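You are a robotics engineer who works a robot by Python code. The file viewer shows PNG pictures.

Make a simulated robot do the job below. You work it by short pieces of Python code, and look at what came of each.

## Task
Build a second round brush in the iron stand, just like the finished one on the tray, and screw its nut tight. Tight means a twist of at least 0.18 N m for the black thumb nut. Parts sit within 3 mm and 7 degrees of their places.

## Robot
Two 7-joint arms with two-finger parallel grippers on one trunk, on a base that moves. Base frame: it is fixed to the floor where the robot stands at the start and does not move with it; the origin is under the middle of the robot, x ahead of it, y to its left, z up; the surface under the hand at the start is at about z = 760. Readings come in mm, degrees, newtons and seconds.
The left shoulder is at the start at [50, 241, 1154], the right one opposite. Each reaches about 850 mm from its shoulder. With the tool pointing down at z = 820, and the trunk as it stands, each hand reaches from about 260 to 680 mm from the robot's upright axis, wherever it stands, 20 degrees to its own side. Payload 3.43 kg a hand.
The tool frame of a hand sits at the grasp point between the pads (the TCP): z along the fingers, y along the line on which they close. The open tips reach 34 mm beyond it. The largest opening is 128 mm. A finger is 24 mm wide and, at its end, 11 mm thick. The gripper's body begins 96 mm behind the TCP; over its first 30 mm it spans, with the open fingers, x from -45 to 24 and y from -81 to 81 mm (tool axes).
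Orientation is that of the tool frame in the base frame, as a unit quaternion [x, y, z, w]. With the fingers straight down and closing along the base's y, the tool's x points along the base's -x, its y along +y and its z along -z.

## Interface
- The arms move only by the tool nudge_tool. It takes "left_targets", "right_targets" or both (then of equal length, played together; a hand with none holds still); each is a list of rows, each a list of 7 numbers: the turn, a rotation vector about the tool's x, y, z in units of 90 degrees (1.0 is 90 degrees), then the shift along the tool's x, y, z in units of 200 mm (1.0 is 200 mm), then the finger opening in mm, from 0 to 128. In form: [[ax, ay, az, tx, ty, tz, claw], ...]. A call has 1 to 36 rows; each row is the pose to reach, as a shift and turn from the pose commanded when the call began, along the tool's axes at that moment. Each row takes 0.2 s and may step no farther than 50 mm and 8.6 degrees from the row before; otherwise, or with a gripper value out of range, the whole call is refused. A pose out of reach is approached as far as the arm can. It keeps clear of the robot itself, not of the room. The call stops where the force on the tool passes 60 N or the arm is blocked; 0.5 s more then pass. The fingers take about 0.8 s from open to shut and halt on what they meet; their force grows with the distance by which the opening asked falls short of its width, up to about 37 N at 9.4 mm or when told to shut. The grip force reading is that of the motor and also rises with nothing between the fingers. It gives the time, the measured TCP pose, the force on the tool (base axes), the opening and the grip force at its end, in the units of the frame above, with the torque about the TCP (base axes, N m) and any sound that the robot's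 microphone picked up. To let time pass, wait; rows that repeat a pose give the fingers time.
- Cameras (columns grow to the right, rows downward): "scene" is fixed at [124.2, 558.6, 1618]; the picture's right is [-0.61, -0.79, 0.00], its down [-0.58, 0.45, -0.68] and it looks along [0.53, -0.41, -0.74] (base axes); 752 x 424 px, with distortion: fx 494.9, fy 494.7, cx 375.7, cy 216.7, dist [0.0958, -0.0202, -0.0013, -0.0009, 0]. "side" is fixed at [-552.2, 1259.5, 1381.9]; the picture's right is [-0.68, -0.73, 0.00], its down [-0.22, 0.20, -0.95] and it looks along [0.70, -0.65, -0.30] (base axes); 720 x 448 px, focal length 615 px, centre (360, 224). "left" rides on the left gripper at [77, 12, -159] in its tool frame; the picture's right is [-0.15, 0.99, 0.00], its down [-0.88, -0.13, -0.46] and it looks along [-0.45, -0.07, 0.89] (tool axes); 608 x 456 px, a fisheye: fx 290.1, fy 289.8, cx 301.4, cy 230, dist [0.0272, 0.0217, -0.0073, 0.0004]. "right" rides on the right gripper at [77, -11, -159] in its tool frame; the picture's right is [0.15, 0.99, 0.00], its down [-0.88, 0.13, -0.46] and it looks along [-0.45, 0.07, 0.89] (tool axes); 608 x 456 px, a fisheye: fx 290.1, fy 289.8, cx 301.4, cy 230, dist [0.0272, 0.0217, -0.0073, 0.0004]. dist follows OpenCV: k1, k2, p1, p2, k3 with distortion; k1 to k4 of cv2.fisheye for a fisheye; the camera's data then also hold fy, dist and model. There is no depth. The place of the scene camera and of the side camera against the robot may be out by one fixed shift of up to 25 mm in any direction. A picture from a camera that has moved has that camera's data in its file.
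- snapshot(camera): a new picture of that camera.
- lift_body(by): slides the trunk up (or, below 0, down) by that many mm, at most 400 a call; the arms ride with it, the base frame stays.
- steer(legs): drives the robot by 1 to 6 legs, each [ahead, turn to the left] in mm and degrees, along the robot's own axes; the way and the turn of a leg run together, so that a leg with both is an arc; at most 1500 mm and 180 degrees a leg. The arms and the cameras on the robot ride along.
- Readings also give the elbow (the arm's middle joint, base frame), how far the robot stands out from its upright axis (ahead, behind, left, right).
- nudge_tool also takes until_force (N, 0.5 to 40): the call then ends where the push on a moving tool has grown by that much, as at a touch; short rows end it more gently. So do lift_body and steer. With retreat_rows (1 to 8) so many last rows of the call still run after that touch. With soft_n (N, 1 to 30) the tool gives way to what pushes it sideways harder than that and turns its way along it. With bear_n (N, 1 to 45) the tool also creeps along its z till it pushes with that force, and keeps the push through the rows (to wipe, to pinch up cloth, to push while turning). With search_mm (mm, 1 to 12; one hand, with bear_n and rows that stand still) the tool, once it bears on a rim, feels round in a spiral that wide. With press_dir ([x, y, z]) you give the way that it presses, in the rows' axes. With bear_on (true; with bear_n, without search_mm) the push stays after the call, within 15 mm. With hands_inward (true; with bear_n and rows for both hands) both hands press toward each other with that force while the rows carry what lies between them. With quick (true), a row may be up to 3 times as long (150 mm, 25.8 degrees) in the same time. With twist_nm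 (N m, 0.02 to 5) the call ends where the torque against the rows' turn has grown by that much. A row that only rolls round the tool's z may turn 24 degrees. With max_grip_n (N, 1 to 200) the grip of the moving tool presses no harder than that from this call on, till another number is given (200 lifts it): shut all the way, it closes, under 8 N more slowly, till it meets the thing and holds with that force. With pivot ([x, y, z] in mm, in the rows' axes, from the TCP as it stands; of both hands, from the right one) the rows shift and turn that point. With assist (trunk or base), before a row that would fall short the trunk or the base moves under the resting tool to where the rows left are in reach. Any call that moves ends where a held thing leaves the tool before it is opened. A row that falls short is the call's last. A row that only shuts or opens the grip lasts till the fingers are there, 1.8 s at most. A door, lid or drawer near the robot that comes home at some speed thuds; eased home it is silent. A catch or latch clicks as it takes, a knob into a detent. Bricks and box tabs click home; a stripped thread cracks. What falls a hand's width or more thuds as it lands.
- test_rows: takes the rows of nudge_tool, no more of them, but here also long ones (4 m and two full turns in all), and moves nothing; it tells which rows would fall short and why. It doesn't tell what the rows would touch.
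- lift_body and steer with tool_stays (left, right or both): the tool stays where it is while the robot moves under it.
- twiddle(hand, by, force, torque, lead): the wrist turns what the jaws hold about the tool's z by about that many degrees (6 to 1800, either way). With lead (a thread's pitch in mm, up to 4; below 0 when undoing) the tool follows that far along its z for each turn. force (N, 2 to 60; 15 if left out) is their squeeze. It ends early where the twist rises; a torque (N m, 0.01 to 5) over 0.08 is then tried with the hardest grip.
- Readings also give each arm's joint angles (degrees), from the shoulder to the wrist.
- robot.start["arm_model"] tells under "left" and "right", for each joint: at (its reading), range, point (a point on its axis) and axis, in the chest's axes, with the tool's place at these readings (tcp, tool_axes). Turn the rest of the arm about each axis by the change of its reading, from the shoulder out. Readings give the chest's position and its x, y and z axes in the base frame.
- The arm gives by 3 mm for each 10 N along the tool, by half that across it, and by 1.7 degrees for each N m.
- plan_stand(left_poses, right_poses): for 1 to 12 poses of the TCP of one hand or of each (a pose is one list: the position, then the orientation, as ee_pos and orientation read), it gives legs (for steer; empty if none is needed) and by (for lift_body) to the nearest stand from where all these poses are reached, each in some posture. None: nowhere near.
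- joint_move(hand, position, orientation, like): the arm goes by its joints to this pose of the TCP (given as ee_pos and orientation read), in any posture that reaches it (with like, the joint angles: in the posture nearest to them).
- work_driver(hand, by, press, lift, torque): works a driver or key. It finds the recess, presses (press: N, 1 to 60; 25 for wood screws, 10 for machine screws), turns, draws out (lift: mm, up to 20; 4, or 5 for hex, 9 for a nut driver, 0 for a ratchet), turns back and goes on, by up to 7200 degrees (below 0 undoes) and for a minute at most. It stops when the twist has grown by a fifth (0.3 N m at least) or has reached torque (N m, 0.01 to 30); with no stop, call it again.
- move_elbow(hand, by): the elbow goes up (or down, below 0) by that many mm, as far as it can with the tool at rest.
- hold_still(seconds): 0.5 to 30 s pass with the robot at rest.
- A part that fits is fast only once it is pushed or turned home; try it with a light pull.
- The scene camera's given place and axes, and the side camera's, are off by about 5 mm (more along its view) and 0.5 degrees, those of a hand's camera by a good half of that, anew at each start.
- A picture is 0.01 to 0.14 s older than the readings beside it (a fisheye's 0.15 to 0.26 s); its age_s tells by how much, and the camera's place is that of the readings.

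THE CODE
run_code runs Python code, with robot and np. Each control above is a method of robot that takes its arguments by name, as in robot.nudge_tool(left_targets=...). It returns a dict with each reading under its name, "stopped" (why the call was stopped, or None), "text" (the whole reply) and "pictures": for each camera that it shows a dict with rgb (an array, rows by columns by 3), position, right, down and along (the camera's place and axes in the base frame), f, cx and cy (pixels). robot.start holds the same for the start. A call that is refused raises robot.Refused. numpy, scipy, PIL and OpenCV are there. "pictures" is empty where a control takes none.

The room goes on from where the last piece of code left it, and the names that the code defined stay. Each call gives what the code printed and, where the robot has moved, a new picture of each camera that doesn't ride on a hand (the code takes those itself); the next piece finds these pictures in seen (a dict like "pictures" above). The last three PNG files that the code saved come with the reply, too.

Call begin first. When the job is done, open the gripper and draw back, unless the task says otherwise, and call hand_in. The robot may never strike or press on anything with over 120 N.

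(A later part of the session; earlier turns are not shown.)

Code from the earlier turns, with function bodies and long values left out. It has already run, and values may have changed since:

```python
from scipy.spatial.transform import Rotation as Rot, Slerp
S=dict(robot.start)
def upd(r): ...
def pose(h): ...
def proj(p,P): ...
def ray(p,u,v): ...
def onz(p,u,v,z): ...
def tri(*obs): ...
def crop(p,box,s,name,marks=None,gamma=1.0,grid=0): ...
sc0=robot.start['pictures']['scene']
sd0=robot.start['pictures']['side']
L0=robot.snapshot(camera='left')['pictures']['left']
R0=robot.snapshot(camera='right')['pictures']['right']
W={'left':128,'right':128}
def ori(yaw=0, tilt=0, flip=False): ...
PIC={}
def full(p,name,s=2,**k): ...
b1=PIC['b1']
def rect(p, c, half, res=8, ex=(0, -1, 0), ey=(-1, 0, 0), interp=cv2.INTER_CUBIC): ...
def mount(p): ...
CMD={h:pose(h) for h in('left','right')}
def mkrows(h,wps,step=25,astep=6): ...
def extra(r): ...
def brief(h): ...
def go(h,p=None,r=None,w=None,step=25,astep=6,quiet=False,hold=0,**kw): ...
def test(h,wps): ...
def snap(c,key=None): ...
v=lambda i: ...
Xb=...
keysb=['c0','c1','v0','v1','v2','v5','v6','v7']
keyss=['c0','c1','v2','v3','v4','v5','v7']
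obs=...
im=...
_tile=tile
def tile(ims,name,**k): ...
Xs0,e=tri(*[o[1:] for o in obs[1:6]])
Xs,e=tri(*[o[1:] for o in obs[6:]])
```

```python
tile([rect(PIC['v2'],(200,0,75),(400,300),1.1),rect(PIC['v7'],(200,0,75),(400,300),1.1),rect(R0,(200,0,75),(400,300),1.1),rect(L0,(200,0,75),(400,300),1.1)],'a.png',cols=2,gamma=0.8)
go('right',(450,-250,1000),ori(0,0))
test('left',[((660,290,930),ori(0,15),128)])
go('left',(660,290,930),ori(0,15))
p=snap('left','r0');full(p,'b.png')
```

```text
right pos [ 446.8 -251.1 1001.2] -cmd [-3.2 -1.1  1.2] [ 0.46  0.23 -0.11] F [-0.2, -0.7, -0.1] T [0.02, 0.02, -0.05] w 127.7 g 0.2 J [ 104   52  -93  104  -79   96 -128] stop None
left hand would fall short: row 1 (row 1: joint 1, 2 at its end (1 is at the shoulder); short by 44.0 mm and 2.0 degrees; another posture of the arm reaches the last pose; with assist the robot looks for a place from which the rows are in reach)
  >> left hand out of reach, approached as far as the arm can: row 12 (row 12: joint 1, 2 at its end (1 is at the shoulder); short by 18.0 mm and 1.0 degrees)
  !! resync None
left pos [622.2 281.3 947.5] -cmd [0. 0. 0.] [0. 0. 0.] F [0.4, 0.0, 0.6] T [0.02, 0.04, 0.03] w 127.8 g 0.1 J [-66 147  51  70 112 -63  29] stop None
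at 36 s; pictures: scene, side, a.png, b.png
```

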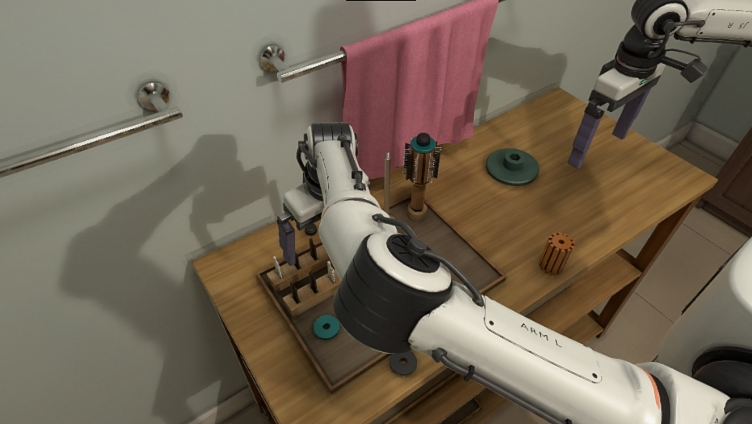

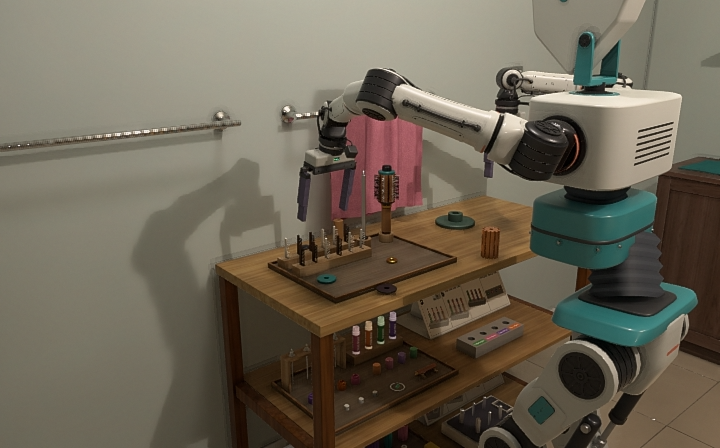

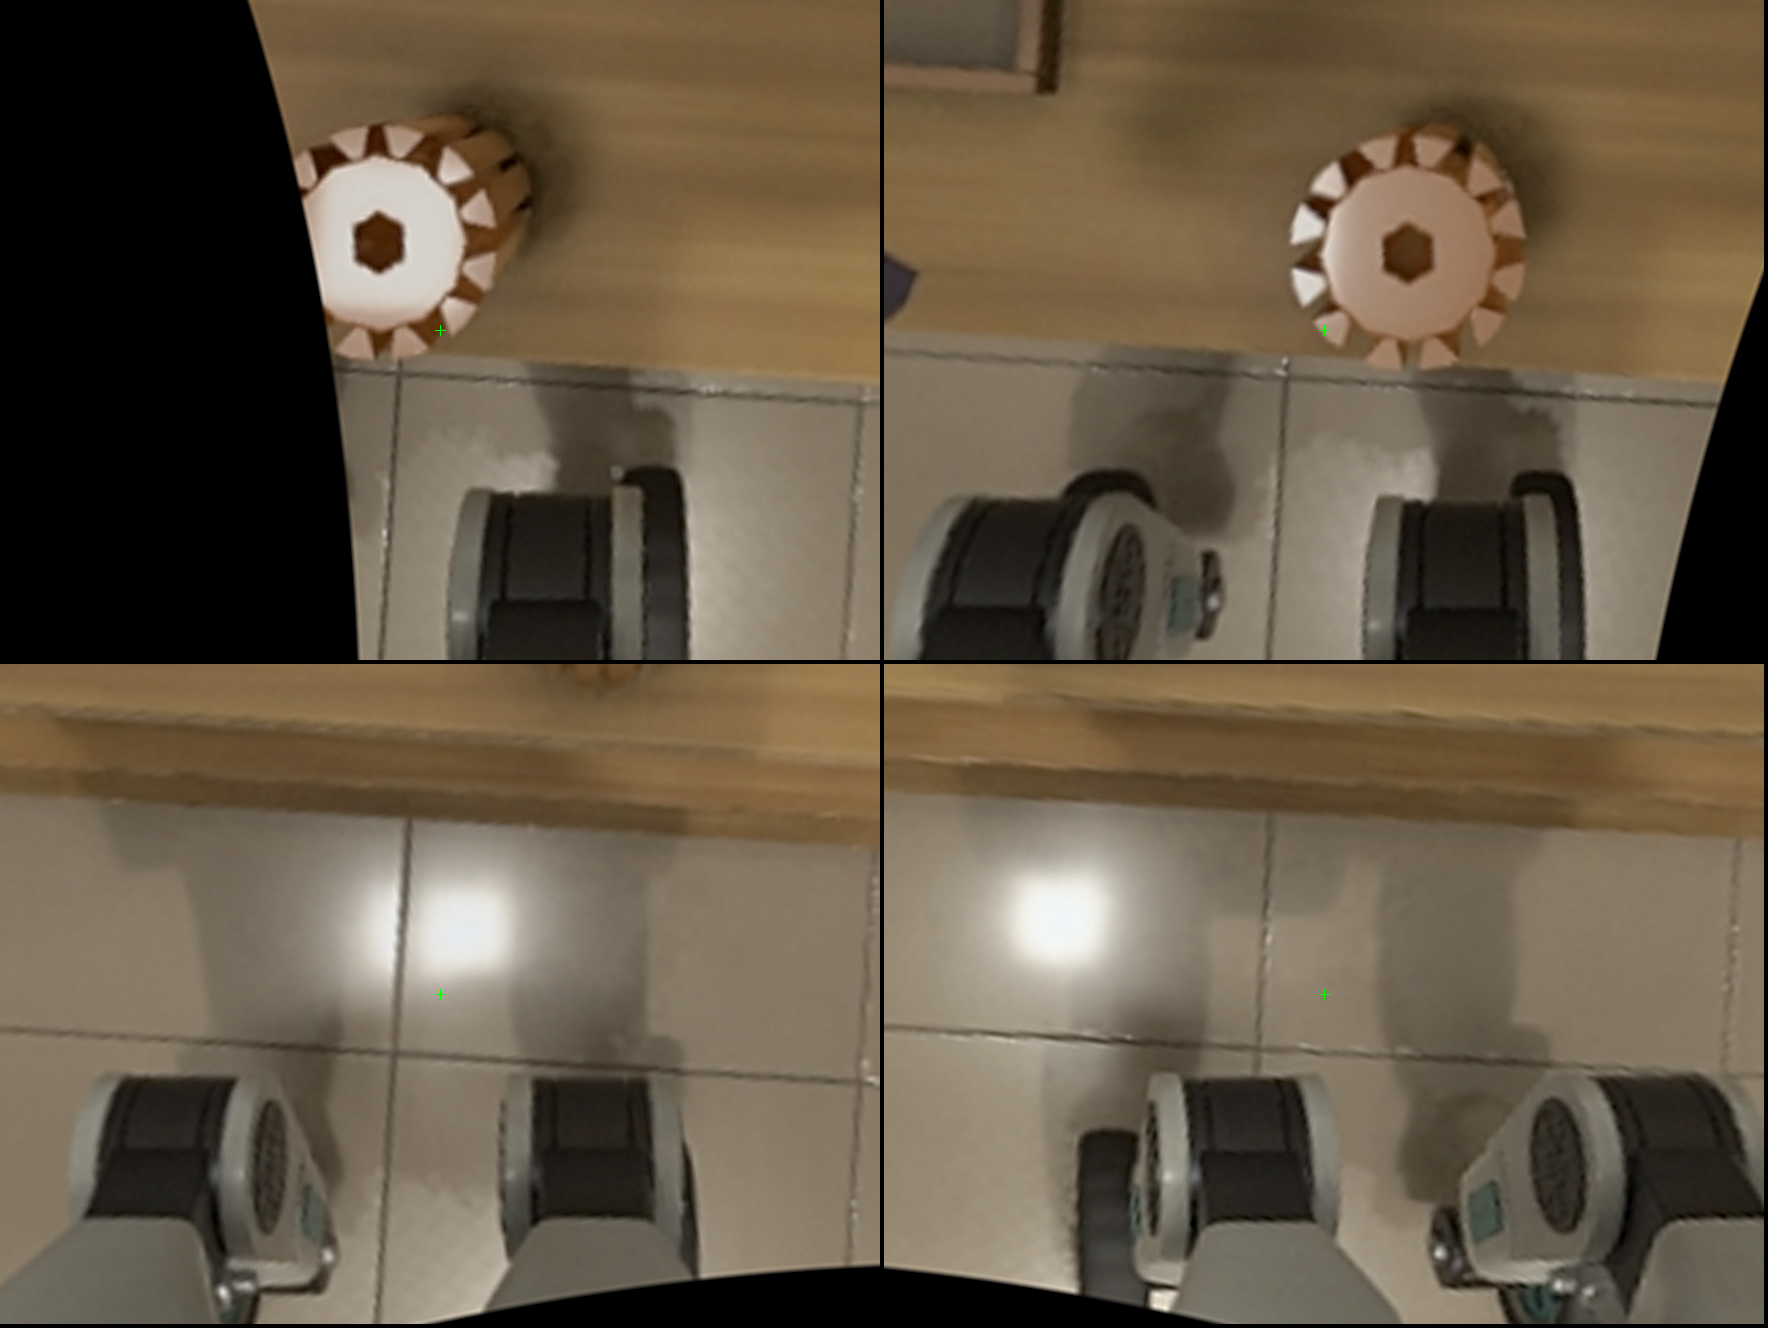

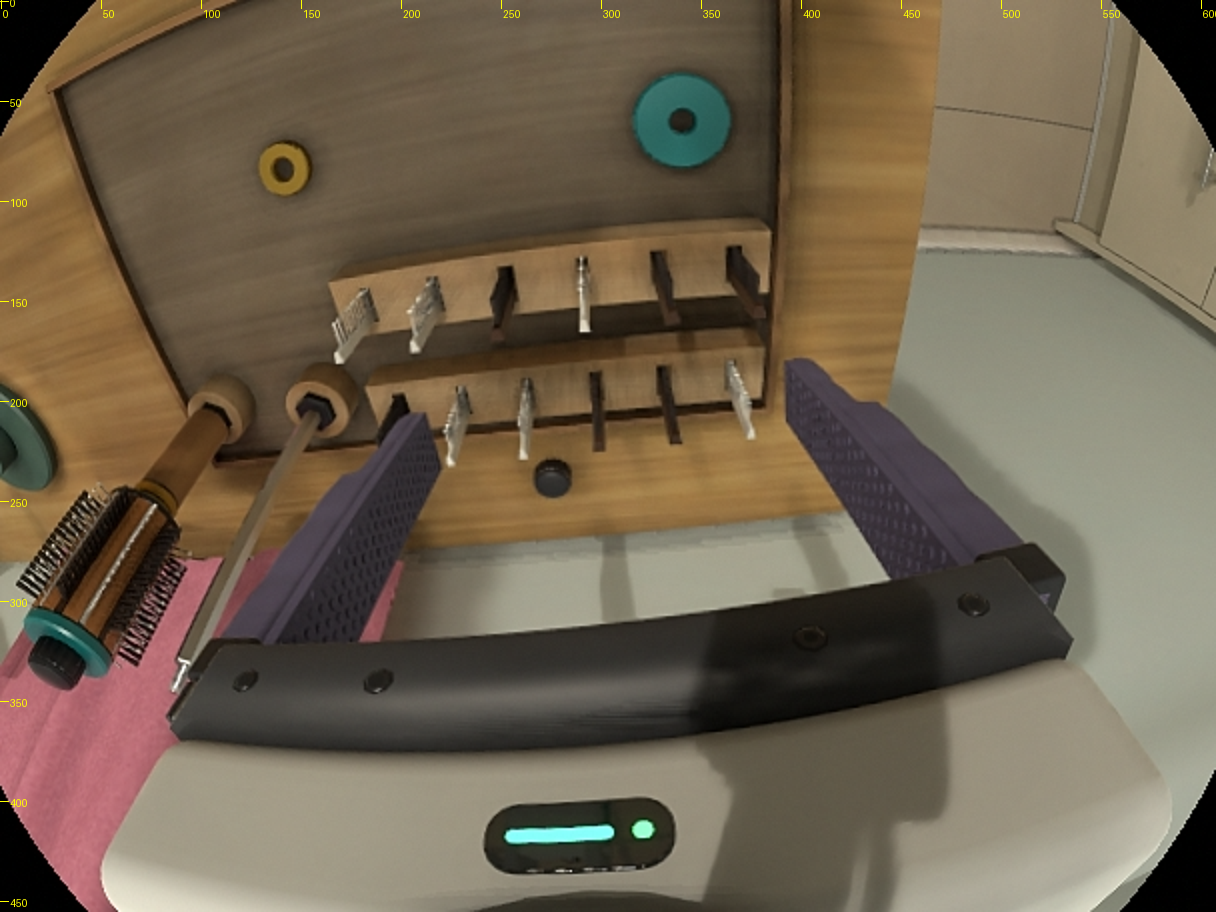

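```python
from scipy.optimize import least_squares
AM=robot.start['arm_model']
def fk(h,q,allp=False):
    m=AM[h];R=np.eye(3);t=np.zeros(3);pts=[];axs=[]
    for i in range(7):
        a=np.array(m['axis'][i]);a=a/np.linalg.norm(a);p=np.array(m['point'][i])
        pts.append(R@p+t);axs.append(R@a)
        Ri=Rot.from_rotvec(a*np.radians(q[i]-m['at'][i])).as_matrix()
        t=t+R@(p-Ri@p);R=R@Ri
    P=R@np.array(m['tcp'])+t;A=R@np.array(m['tool_axes']).T
    return (P,A,np.array(pts),np.array(axs)) if allp else (P,A)
def ik(h,p,r,q0,base=(0,0,0),cz=1154,margin=4):
    Rb=Rot.from_euler('z',base[2],degrees=True)
    pl=Rb.inv().apply(np.array(p,float)-[base[0],base[1],cz]);Rl=(Rb.inv()*r).as_matrix()
    lo,hi=np.array(AM[h]['range']).T;lo=lo+margin;hi=hi-margin
    q=np.clip(np.array(q0,float),lo,hi)
    for it in range(150):
        P,A,pts,axs=fk(h,q,True)
        e=np.r_[pl-P,200*Rot.from_matrix(Rl@A.T).as_rotvec()]
        if np.linalg.norm(e)<0.3:break
        J=np.vstack([np.cross(axs,P-pts).T,200*axs.T])
        free=np.ones(7,bool)
        for k in range(2):
            Jf=J*free
            dq=Jf.T@np.linalg.solve(Jf@Jf.T+100*np.eye(6),e*min(1,60/np.linalg.norm(e)))
            free=~(((q<=lo)&(dq<0))|((q>=hi)&(dq>0)))&free
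        q=np.clip(q+np.degrees(dq),lo,hi)
    return q,np.linalg.norm(e),Rb.apply(pts[3])+[base[0],base[1],cz]
for h in('left','right'):
    P,A=fk(h,S[h+'_joint angles']);print(P+S['chest position'],pose(h)[0])
print(ik('left',(450,250,1000),ori(0,0),[104,52,93,104,79,96,128]))
print(ik('left',(450,250,1000),ori(0,0),[104,52,-93,104,-79,96,-128]))
print(ik('left',(450,250,1000),ori(0,0),[104,52,93,104,79,-96,128]))
r0=PIC['r0']
crop(r0,(150,100,400,250),7,'a.png',grid=20,gamma=0.7)
```

```text
[620.87 281.99 947.82] [622.2 281.3 947.5]
[ 447.41 -252.13 1000.77] [ 446.6 -251.1 1000.8]
(array([136.34, -19.  , 143.  ,  94.05,  47.75,  72.83, 136.49]), np.float64(51.30726984625938), array([ 266.52,  151.57, 1357.97]))
(array([ 103.99,   51.93,  -93.1 ,  103.68,  -79.74,   95.65, -128.  ]), np.float64(0.032287861525010154), array([ 250.93,  472.92, 1202.87]))
(array([136.34, -19.  , 143.  ,  94.05,  47.75,  72.83, 136.49]), np.float64(51.30726984625946), array([ 266.52,  151.57, 1357.97]))
at 36 s; pictures: a.png
```

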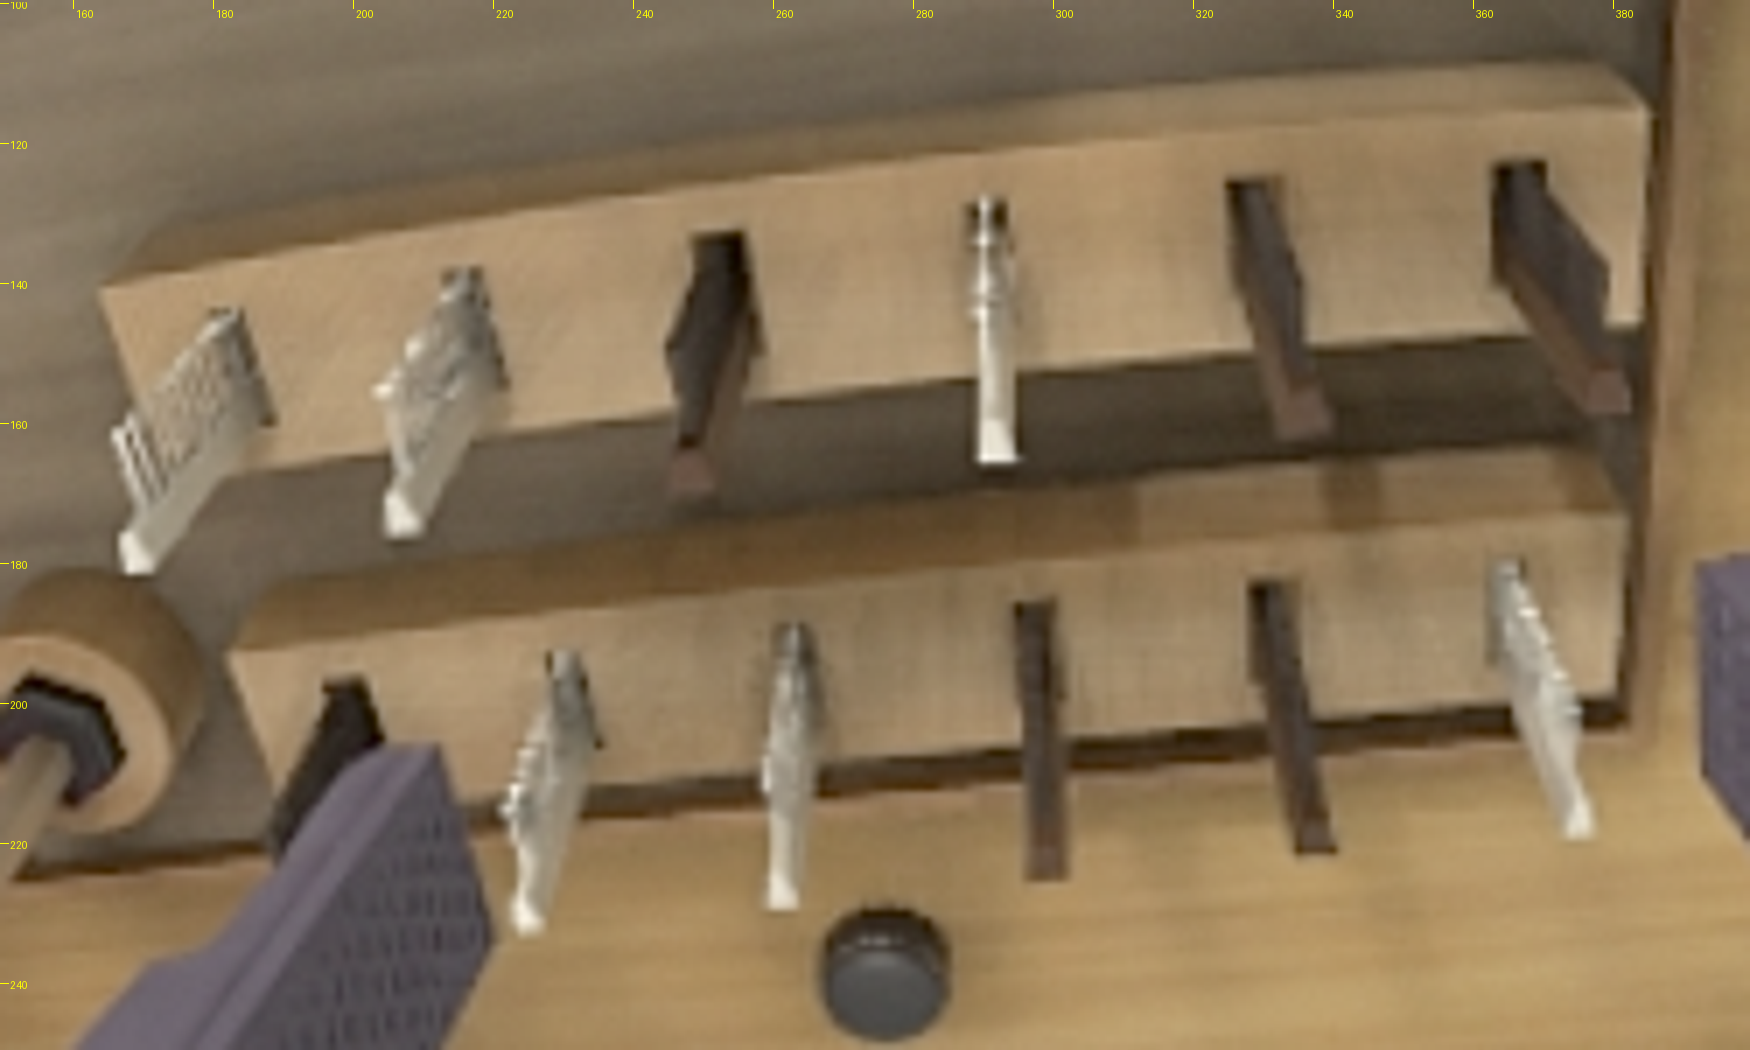

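```python
print(S['chest position'],S['trunk travel left (down, up)'],S['stands out'])
b3=PIC['b3'];b2=PIC['b2']
print('rail right end',tri((b2,11,235),(b1,55,277),(b3,12,351)))
print('rail left end',tri((b2,544,295),(b1,497,325)) )
print('towel top right',tri((b2,78,260),(b1,134,235)))
for n,(u,v_) in dict(f0=(169,179),f5=(379,155.5),r1=(225,230.5),r5=(375,217)).items(): print(n,onz(r0,u,v_,848))
print('nut',tri((r0,276,242),(b2,499,30),(b1,451.5,113)))
print('handle',tri((b2,440,32),(b1,400,123),(b3,365,189)))
print('rod top',tri((b2,460,139),(b1,408,207),(r0,87,345)))
print('rod head',tri((b3,379,138),(b1,407,66),(r0,157.5,206)))
print('ring',tri((b3,504,60),(r0,142,84.5),(PIC['c1'],496,261)))
print('cap',tri((b1,594,66),(r0,341,60),(PIC['c1'],584,284),(L0,374,235)))
qn=[100,50,-93,100,-80,90,-110]
def score(h,poses,base,cz):
    out=[]
    for p,r in poses:
        best=None
        for j7 in(-120,0,120):
            q,e,el=ik(h,p,r,qn[:6]+[j7],base,cz,margin=8)
            if best is None or e<best[1]-0.3:best=(q,e,el)
            if e<0.5:break
        out.append(best)
    return out
PS=[((705,395,865),ori(-3,0)),((705,395,940),ori(-3,0)),((705,395,865),ori(-3,0,True)),((635,165,865),ori(-3,0)),((635,165,865),ori(-3,0,True)),((660,-300,1090),ori(0,0)),((660,-300,990),ori(90,0)),((660,-300,990),ori(-90,0))]
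for base in[(60,-60,-35),(60,-100,-35),(60,-140,-35),(60,-80,-45),(60,-120,-45),(85,-130,-25)]:
    o=score('left',PS,base,1180);print(base,[(round(x[1]),int(x[0][3])) for x in o])
for x in score('left',PS,(60,-100,-40),1180):print(x)
```

```text
[-1.2, -0.4, 1153.0] [-325.0, 76.0] [644.0, 280.0, 470.0, 538.0]
rail right end (array([ 765.95, -382.78, 1141.42]), [array([1.1, 0.5]), array([-0.4, -0.9]), array([-0.4,  0.4])])
rail left end (array([ 728.39,  285.08, 1125.21]), [array([-1.2,  2.3]), array([ 0.8, -1.9])])
towel top right (array([ 563.97, -117.81, 1078.75]), [array([-43.7, -31.8]), array([22.8, 20.7])])
f0 [621.39 152.8  848.  ]
f5 [631.98 354.43 848.  ]
r1 [694.48 189.4  848.  ]
r5 [703.67 350.57 848.  ]
nut (array([782.16, 225.62, 774.73]), [array([ 0.3, -1.4]), array([0.9, 0.6]), array([-1.4,  0.6])])
handle (array([764.02, 116.66, 833.55]), [array([-0.5, -0.3]), array([-0.8, -0. ]), array([1.4, 0.4])])
rod top (array([676.11,  92.02, 994.41]), [array([0.7, 1.4]), array([-1.2,  1.1]), array([ 0.7, -2.7])])
rod head (array([676.07,  92.34, 797.4 ]), [array([-0.3,  0.3]), array([-0.7,  1.3]), array([ 0.4, -1.8])])
ring (array([530.62, 124.38, 776.81]), [array([-2.4, -0.1]), array([ 0.3, -1.8]), array([0.4, 0.8])])
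cap (array([552.4 , 338.49, 776.25]), [array([-0.2, -0.5]), array([ 1.6, -0.3]), array([ 0.3, -0.1]), array([-0.8,  0.5])])
(60, -60, -35) [(41, 74), (0, 60), (0, 58), (0, 103), (0, 103), (0, 25), (0, 39), (0, 39)]
(60, -100, -35) [(0, 47), (6, 50), (0, 47), (0, 102), (0, 102), (0, 45), (0, 54), (0, 54)]
(60, -140, -35) [(0, 31), (0, 36), (0, 32), (0, 99), (0, 99), (0, 57), (0, 65), (0, 65)]
(60, -80, -45) [(0, 54), (0, 56), (0, 54), (0, 107), (0, 107), (0, 59), (0, 66), (0, 66)]
(60, -120, -45) [(0, 40), (0, 44), (0, 40), (0, 104), (0, 104), (0, 69), (0, 75), (0, 75)]
(85, -130, -25) [(0, 43), (2, 45), (0, 44), (0, 100), (0, 100), (0, 42), (0, 52), (0, 52)]
(array([  91.35,   99.78, -110.75,   48.47,  -76.97,   75.46,  164.  ]), np.float64(0.27154796230746986), array([ 425.5 ,  310.97, 1172.07]))
(array([ 133.89,  104.55, -111.9 ,   51.33, -111.21,   99.65,  164.  ]), np.float64(0.2504797443375851), array([ 419.94,  310.45, 1132.94]))
(array([  98.47,  100.42, -114.6 ,   48.73,  -80.27,   76.81,  -15.51]), np.float64(0.034451889366150595), array([ 423.25,  312.21, 1166.1 ]))
(array([  90.96,  106.66, -105.17,  104.41,  -93.94,   76.25, -144.74]), np.float64(0.2426279672696559), array([ 393.78,  329.54, 1173.54]))
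(array([  91.78,  106.7 , -105.77,  104.39,  -94.07,   76.51,   35.23]), np.float64(0.008982909195352001), array([ 393.62,  329.59, 1172.33]))
(array([ 107.05,   26.49,  -94.07,   55.88,  -79.3 ,  101.48, -110.09]), np.float64(0.011613883665626436), array([ 540.78,  -31.31, 1262.55]))
(array([ 99.84,  29.86, -99.59,  63.45, -80.32,  89.66, -17.19]), np.float64(0.15545429061095134), array([ 552.31,  -19.01, 1224.26]))
(array([ 98.7 ,  29.98, -97.39,  63.39, -81.93,  90.68, 162.95]), np.float64(0.11695728427489802), array([ 552.99,  -18.96, 1219.51]))
at 36 s; pictures: none, as the robot has not moved
```

```python
go('left',(500,280,1050),ori(0,0))
go('left',(400,260,1100),ori(0,0))
go('right',(380,-250,1100),ori(0,0))
q,e,el=ik('left',(400,260,1100),ori(0,0),[104,52,-93,104,100,-96,52]);print(q,e,el)
try:
    r=upd(robot.joint_move(hand='left',position=[400,260,1100],orientation=[0,1,0,0],like=[float(x) for x in q]));extra(r)
    CMD['left']=(np.array([400.,260,1100]),ori(0,0));brief('left');print(S['chest position'],S['stands out'])
except robot.Refused as ex: print('refused',ex)
```

```text
left pos [ 499.7  279.6 1049.6] -cmd [-0.3 -0.4 -0.4] [-0.34 -0.69  0.11] F [-0.7, 0.0, 1.0] T [0.0, 0.05, 0.03] w 127.8 g 0.1 J [-48 139  51  88 120 -83  34] stop None
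left pos [ 399.2  261.9 1097.5] -cmd [-0.8  1.9 -2.5] [ 0.   -0.57  0.23] F [-0.3, 0.0, -0.1] T [0.03, 0.03, 0.01] w 127.8 g 0.1 J [-34 130  53 108 124 -89  47] stop None
right pos [ 378.8 -253.7 1099.6] -cmd [-1.2 -3.7 -0.4] [ 0.46 -0.11  0.  ] F [0.1, 0.3, 0.2] T [0.04, 0.02, 0.01] w 127.7 g 0.0 J [ 114   56  -84  112  -67  108 -120] stop None
[ 114.92   55.04  -86.77  107.04  111.37 -107.93   55.81] 0.018983025804834425 [ 225.4   483.81 1236.64]
left pos [ 400.   260.5 1100.1] -cmd [0.  0.5 0.1] [-0.23  0.11  0.11] F [-0.5, -0.1, -0.8] T [0.04, 0.03, -0.02] w 127.8 g 0.1 J [ 111   55  -82  107  110 -110   57] stop None
[0.2, 0.4, 1154.4] [448.0, 280.0, 549.0, 552.0]
at 46 s; pictures: scene, side
```

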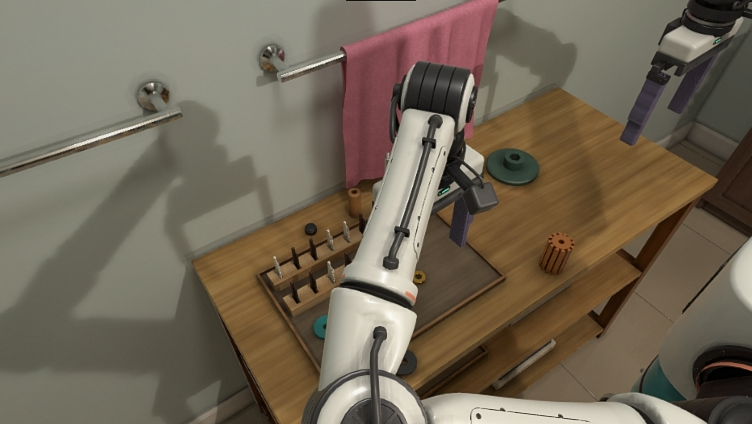

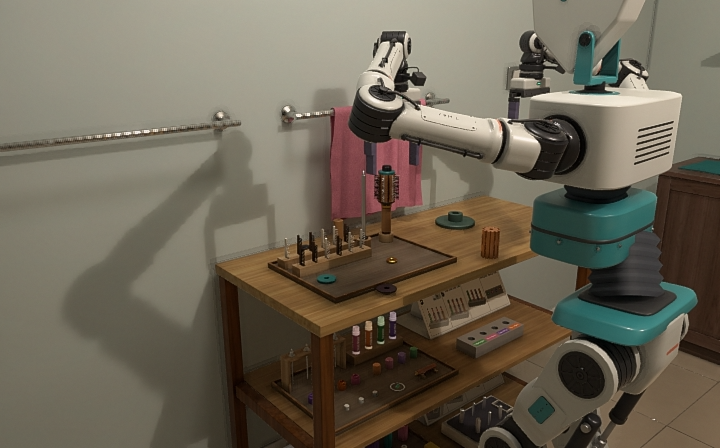

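```python
r=upd(robot.lift_body(by=40));extra(r);print(S['chest position'],S['stands out'])
r=upd(robot.steer(legs=[[0,-61],[125,0],[0,25]]));extra(r);print(r['stopped'],S['robot x, y, heading'],S['chest position'],S['stands out'])
for h in CMD: CMD[h]=pose(h);brief(h)
p=snap('left');full(p,'a.png')
```

```text
[-0.1, -1.1, 1195.1] [447.0, 280.0, 549.0, 552.0]
None [61.7, -108.4, -34.1] [63.0, -106.9, 1193.1] [448.0, 280.0, 548.0, 552.0]
left pos [ 540.6 -119.8 1139.8] -cmd [0. 0. 0.] [0. 0. 0.] F [-0.7, -0.2, 0.3] T [-0.04, -0.01, -0.02] w 127.8 g 0.0 J [ 112   55  -83  107  110 -110   57] stop None
right pos [ 234.3 -530.9 1140.3] -cmd [0. 0. 0.] [0. 0. 0.] F [0.5, 0.6, -0.2] T [0.04, 0.04, 0.02] w 127.7 g 0.0 J [ 115   56  -86  111  -67  108 -121] stop None
at 52 s; pictures: scene, side, a.png
```

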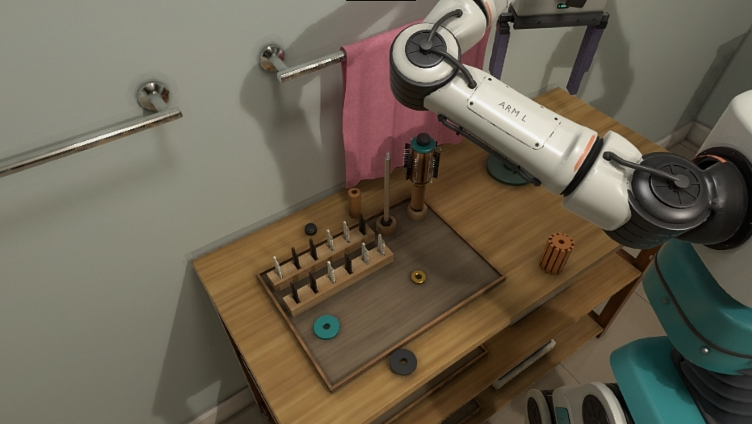

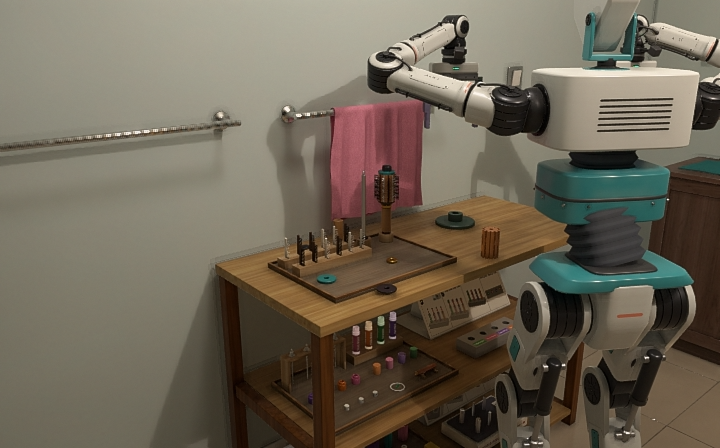

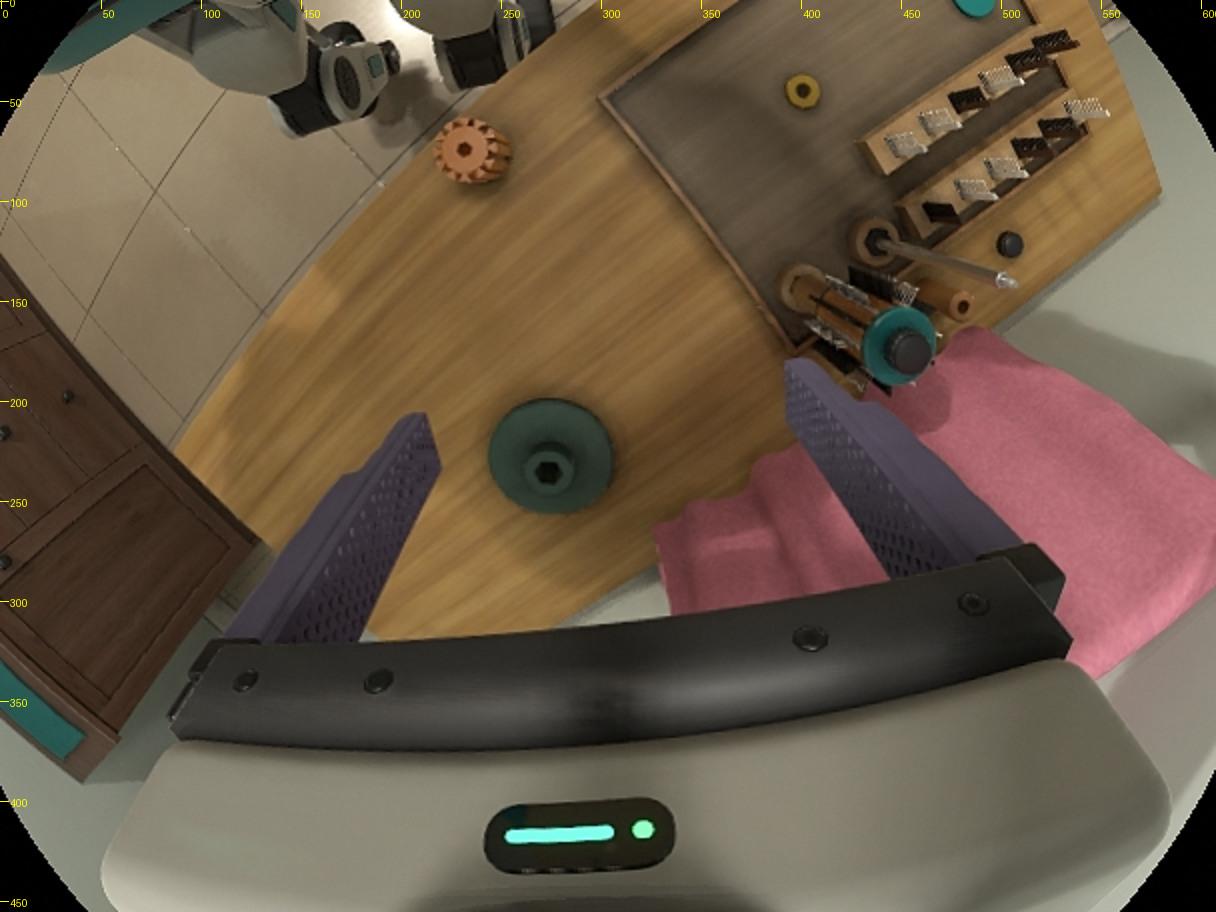

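```python
BASE=(61.7,-108.4,-34.1)
def gop(h,wps,w=None,step=25,astep=6,quiet=False):
    for i,(p,r) in enumerate(wps):
        res=go(h,p,r,w,step,astep,quiet=quiet or i<len(wps)-1)
        if res['stopped']: return res
    return res
def ok(h,wps):
    rows,_=mkrows(h,[(p,r,W[h]) for p,r in wps],1000,90)
    t=robot.test_rows(**{h+'_targets':rows})['text']
    if 'every row is in reach' not in t: print(t);return False
    return True
lv=[((540,130,1100),ori(-30,0)),((540,240,960),ori(0,0)),((590,290,920),ori(0,0)),((560,300,900),ori(45,0)),((530,330,920),ori(85,0)),((540,280,900),ori(45,25)),((560,240,880),ori(0,35)),((560,220,900),ori(-40,15)),((540,220,920),ori(-85,0)),((500,230,940),ori(-130,0)),((500,240,1000),ori(-175,0)),((540,210,960),ori(-90,20)),((540,240,1020),ori(-20,10))]
print(ok('left',lv))
```

```text
left hand would fall short: row 1, 2, 3, 4, 5 (row 1: joint 6 at its end (1 is at the shoulder); short by 70.0 mm and 1.0 degrees; another posture of the arm reaches the last pose; with assist the robot looks for a place from which the rows are in reach)
False
at 52 s; pictures: scene, side
```

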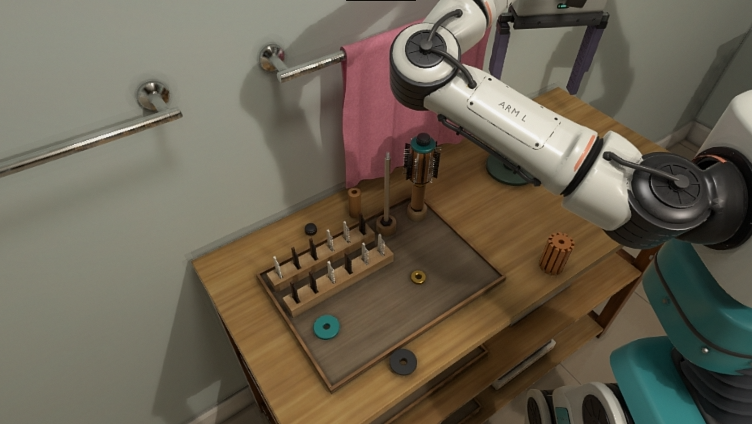

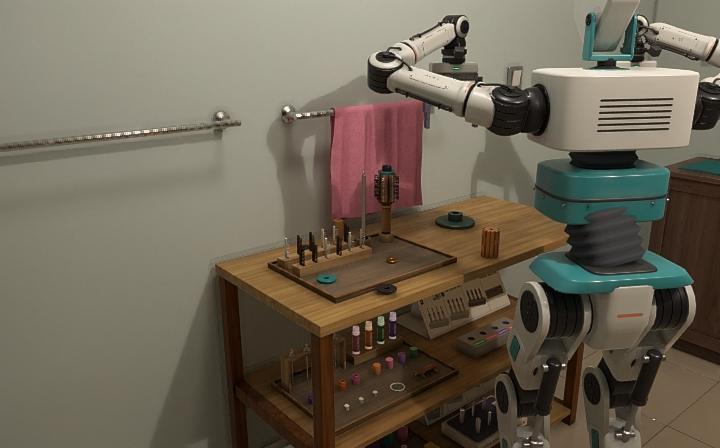

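```python
lv[0]=((530,130,980),ori(-10,0))
pre=[((530,-110,1000),ori(-20,0))]
if ok('left',pre+lv):
    gop('left',pre)
    for i,(p_,r_) in enumerate(lv):
        res=go('left',p_,r_)
        if res['stopped']:break
        upd(robot.hold_still(seconds=0.5));snap('left','w%d'%i);print('   ',S['left_elbow'],S['chest position'])
    tile([PIC['w%d'%i]['rgb'][:330] for i in range(len(lv))],'a.png',cols=3,cross=False)
```

```text
left pos [ 529.  -107.5 1000. ] -cmd [-1.   2.5  0. ] [-0.11  0.02  0.19] F [0.5, -0.7, 0.9] T [0.02, -0.03, 0.03] w 127.8 g 0.1 J [ 97  62 -91 120  95 -93  73] stop None
left pos [529.3 131.5 978.9] -cmd [-0.7  1.5 -1.1] [-0.36 -0.2  -0.1 ] F [0.4, -0.2, 0.0] T [0.0, 0.02, -0.01] w 127.8 g 0.0 J [ 93 111 -88 129  92 -94  43] stop None
    [332.2, 358.5, 1191.6] [61.6, -108.2, 1196.5]
left pos [538.1 240.1 960.8] -cmd [-1.9  0.1  0.8] [ 0.   -0.23 -0.  ] F [0.1, 0.5, -0.1] T [0.0, -0.01, 0.0] w 127.8 g 0.2 J [ 93 123 -91 118  89 -92  30] stop None
    [269.5, 370.7, 1187.1] [63.1, -107.5, 1194.2]
left pos [589.6 291.4 920.4] -cmd [-0.4  1.4  0.4] [ 0.11  0.   -0.11] F [-1.0, -0.2, -0.5] T [0.03, -0.01, 0.04] w 127.8 g 0.1 J [ 91 117 -97 101  88 -85  19] stop None
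    [300.1, 365.6, 1184.9] [62.4, -108.1, 1191.2]
left pos [558.  300.8 901. ] -cmd [-2.   0.8  1. ] [ 0.15 -0.06  0.28] F [0.1, 0.1, 0.4] T [0.03, 0.0, 0.0] w 127.8 g 0.0 J [  92  122 -102  106   86  -80   63] stop None
    [270.6, 372.4, 1187.2] [63.8, -108.3, 1195.7]
left pos [529.8 331.4 918.9] -cmd [-0.2  1.4 -1.1] [ 0.07 -0.25  0.22] F [-0.1, -0.7, -0.2] T [-0.03, -0.03, -0.01] w 127.8 g 0.1 J [ 94 130 -99 107  86 -85  97] stop None
    [233.1, 370.8, 1184.4] [62.9, -108.2, 1199.4]
left pos [539.5 280.9 900.1] -cmd [-0.5  0.9  0.1] [ 0.04 -0.23 -0.21] F [0.4, 0.3, 0.1] T [0.03, -0.02, -0.01] w 127.8 g 0.0 J [  85  129 -106  132   52  -72   92] stop None
    [232.4, 372.9, 1208.1] [63.1, -108.2, 1195.6]
left pos [559.6 240.8 878.3] -cmd [-0.4  0.8 -1.7] [ 0.03  0.2  -0.11] F [-0.4, 0.2, 0.5] T [-0.01, 0.04, 0.04] w 127.8 g 0.1 J [  78  135 -116  132   37  -34   59] stop None
    [204.6, 372.3, 1234.9] [63.4, -108.9, 1198.5]
left pos [560.2 220.4 901.3] -cmd [0.2 0.4 1.3] [-0.13 -0.   -0.25] F [0.0, -0.4, 0.6] T [0.0, 0.03, 0.01] w 127.8 g 0.0 J [ 44 125 -84 119 105 -35 -19] stop None
    [298.6, 344.4, 1318.5] [62.6, -107.3, 1201.4]
left pos [539.2 220.6 920. ] -cmd [-0.8  0.6  0. ] [-0.   -0.   -0.22] F [-0.6, 1.0, 0.2] T [-0.02, -0.02, -0.03] w 127.8 g 0.2 J [ 42 122 -72 120 100 -57 -52] stop None
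    [315.5, 342.5, 1315.3] [62.7, -107.3, 1201.4]
left pos [497.1 231.2 940.4] -cmd [-2.9  1.2  0.4] [ 0.25 -0.26 -0.2 ] F [-0.6, 0.5, 0.3] T [-0.01, -0.02, 0.0] w 127.8 g 0.0 J [  47  131  -76  127  101  -58 -100] stop None
    [264.7, 344.4, 1331.7] [63.6, -106.8, 1197.6]
left pos [ 500.1  241.9 1000.9] -cmd [0.1 1.9 0.9] [-0.34 -0.13  0.04] F [-0.4, -0.1, 0.4] T [0.07, 0.01, 0.01] w 127.8 g 0.0 J [  54  136  -70  125  108  -71 -150] stop None
    [230.0, 344.4, 1327.0] [63.6, -106.8, 1197.6]
left pos [540.1 210.7 960. ] -cmd [0.1 0.7 0. ] [-0.04  0.   -0.  ] F [-0.5, 0.4, 0.7] T [0.02, -0.03, -0.06] w 127.8 g 0.1 J [ 49 128 -78 111 130 -58 -85] stop None
    [279.3, 348.4, 1319.2] [63.6, -106.8, 1197.6]
left pos [ 539.8  242.1 1020.6] -cmd [-0.2  2.1  0.6] [-0.32  0.04 -0.14] F [0.2, 0.3, -0.3] T [0.0, 0.03, 0.01] w 127.8 g 0.1 J [ 40 142 -66 122 119 -53  -5] stop None
    [233.5, 310.7, 1385.1] [62.9, -108.8, 1199.8]
at 88 s; pictures: scene, side, a.png
```

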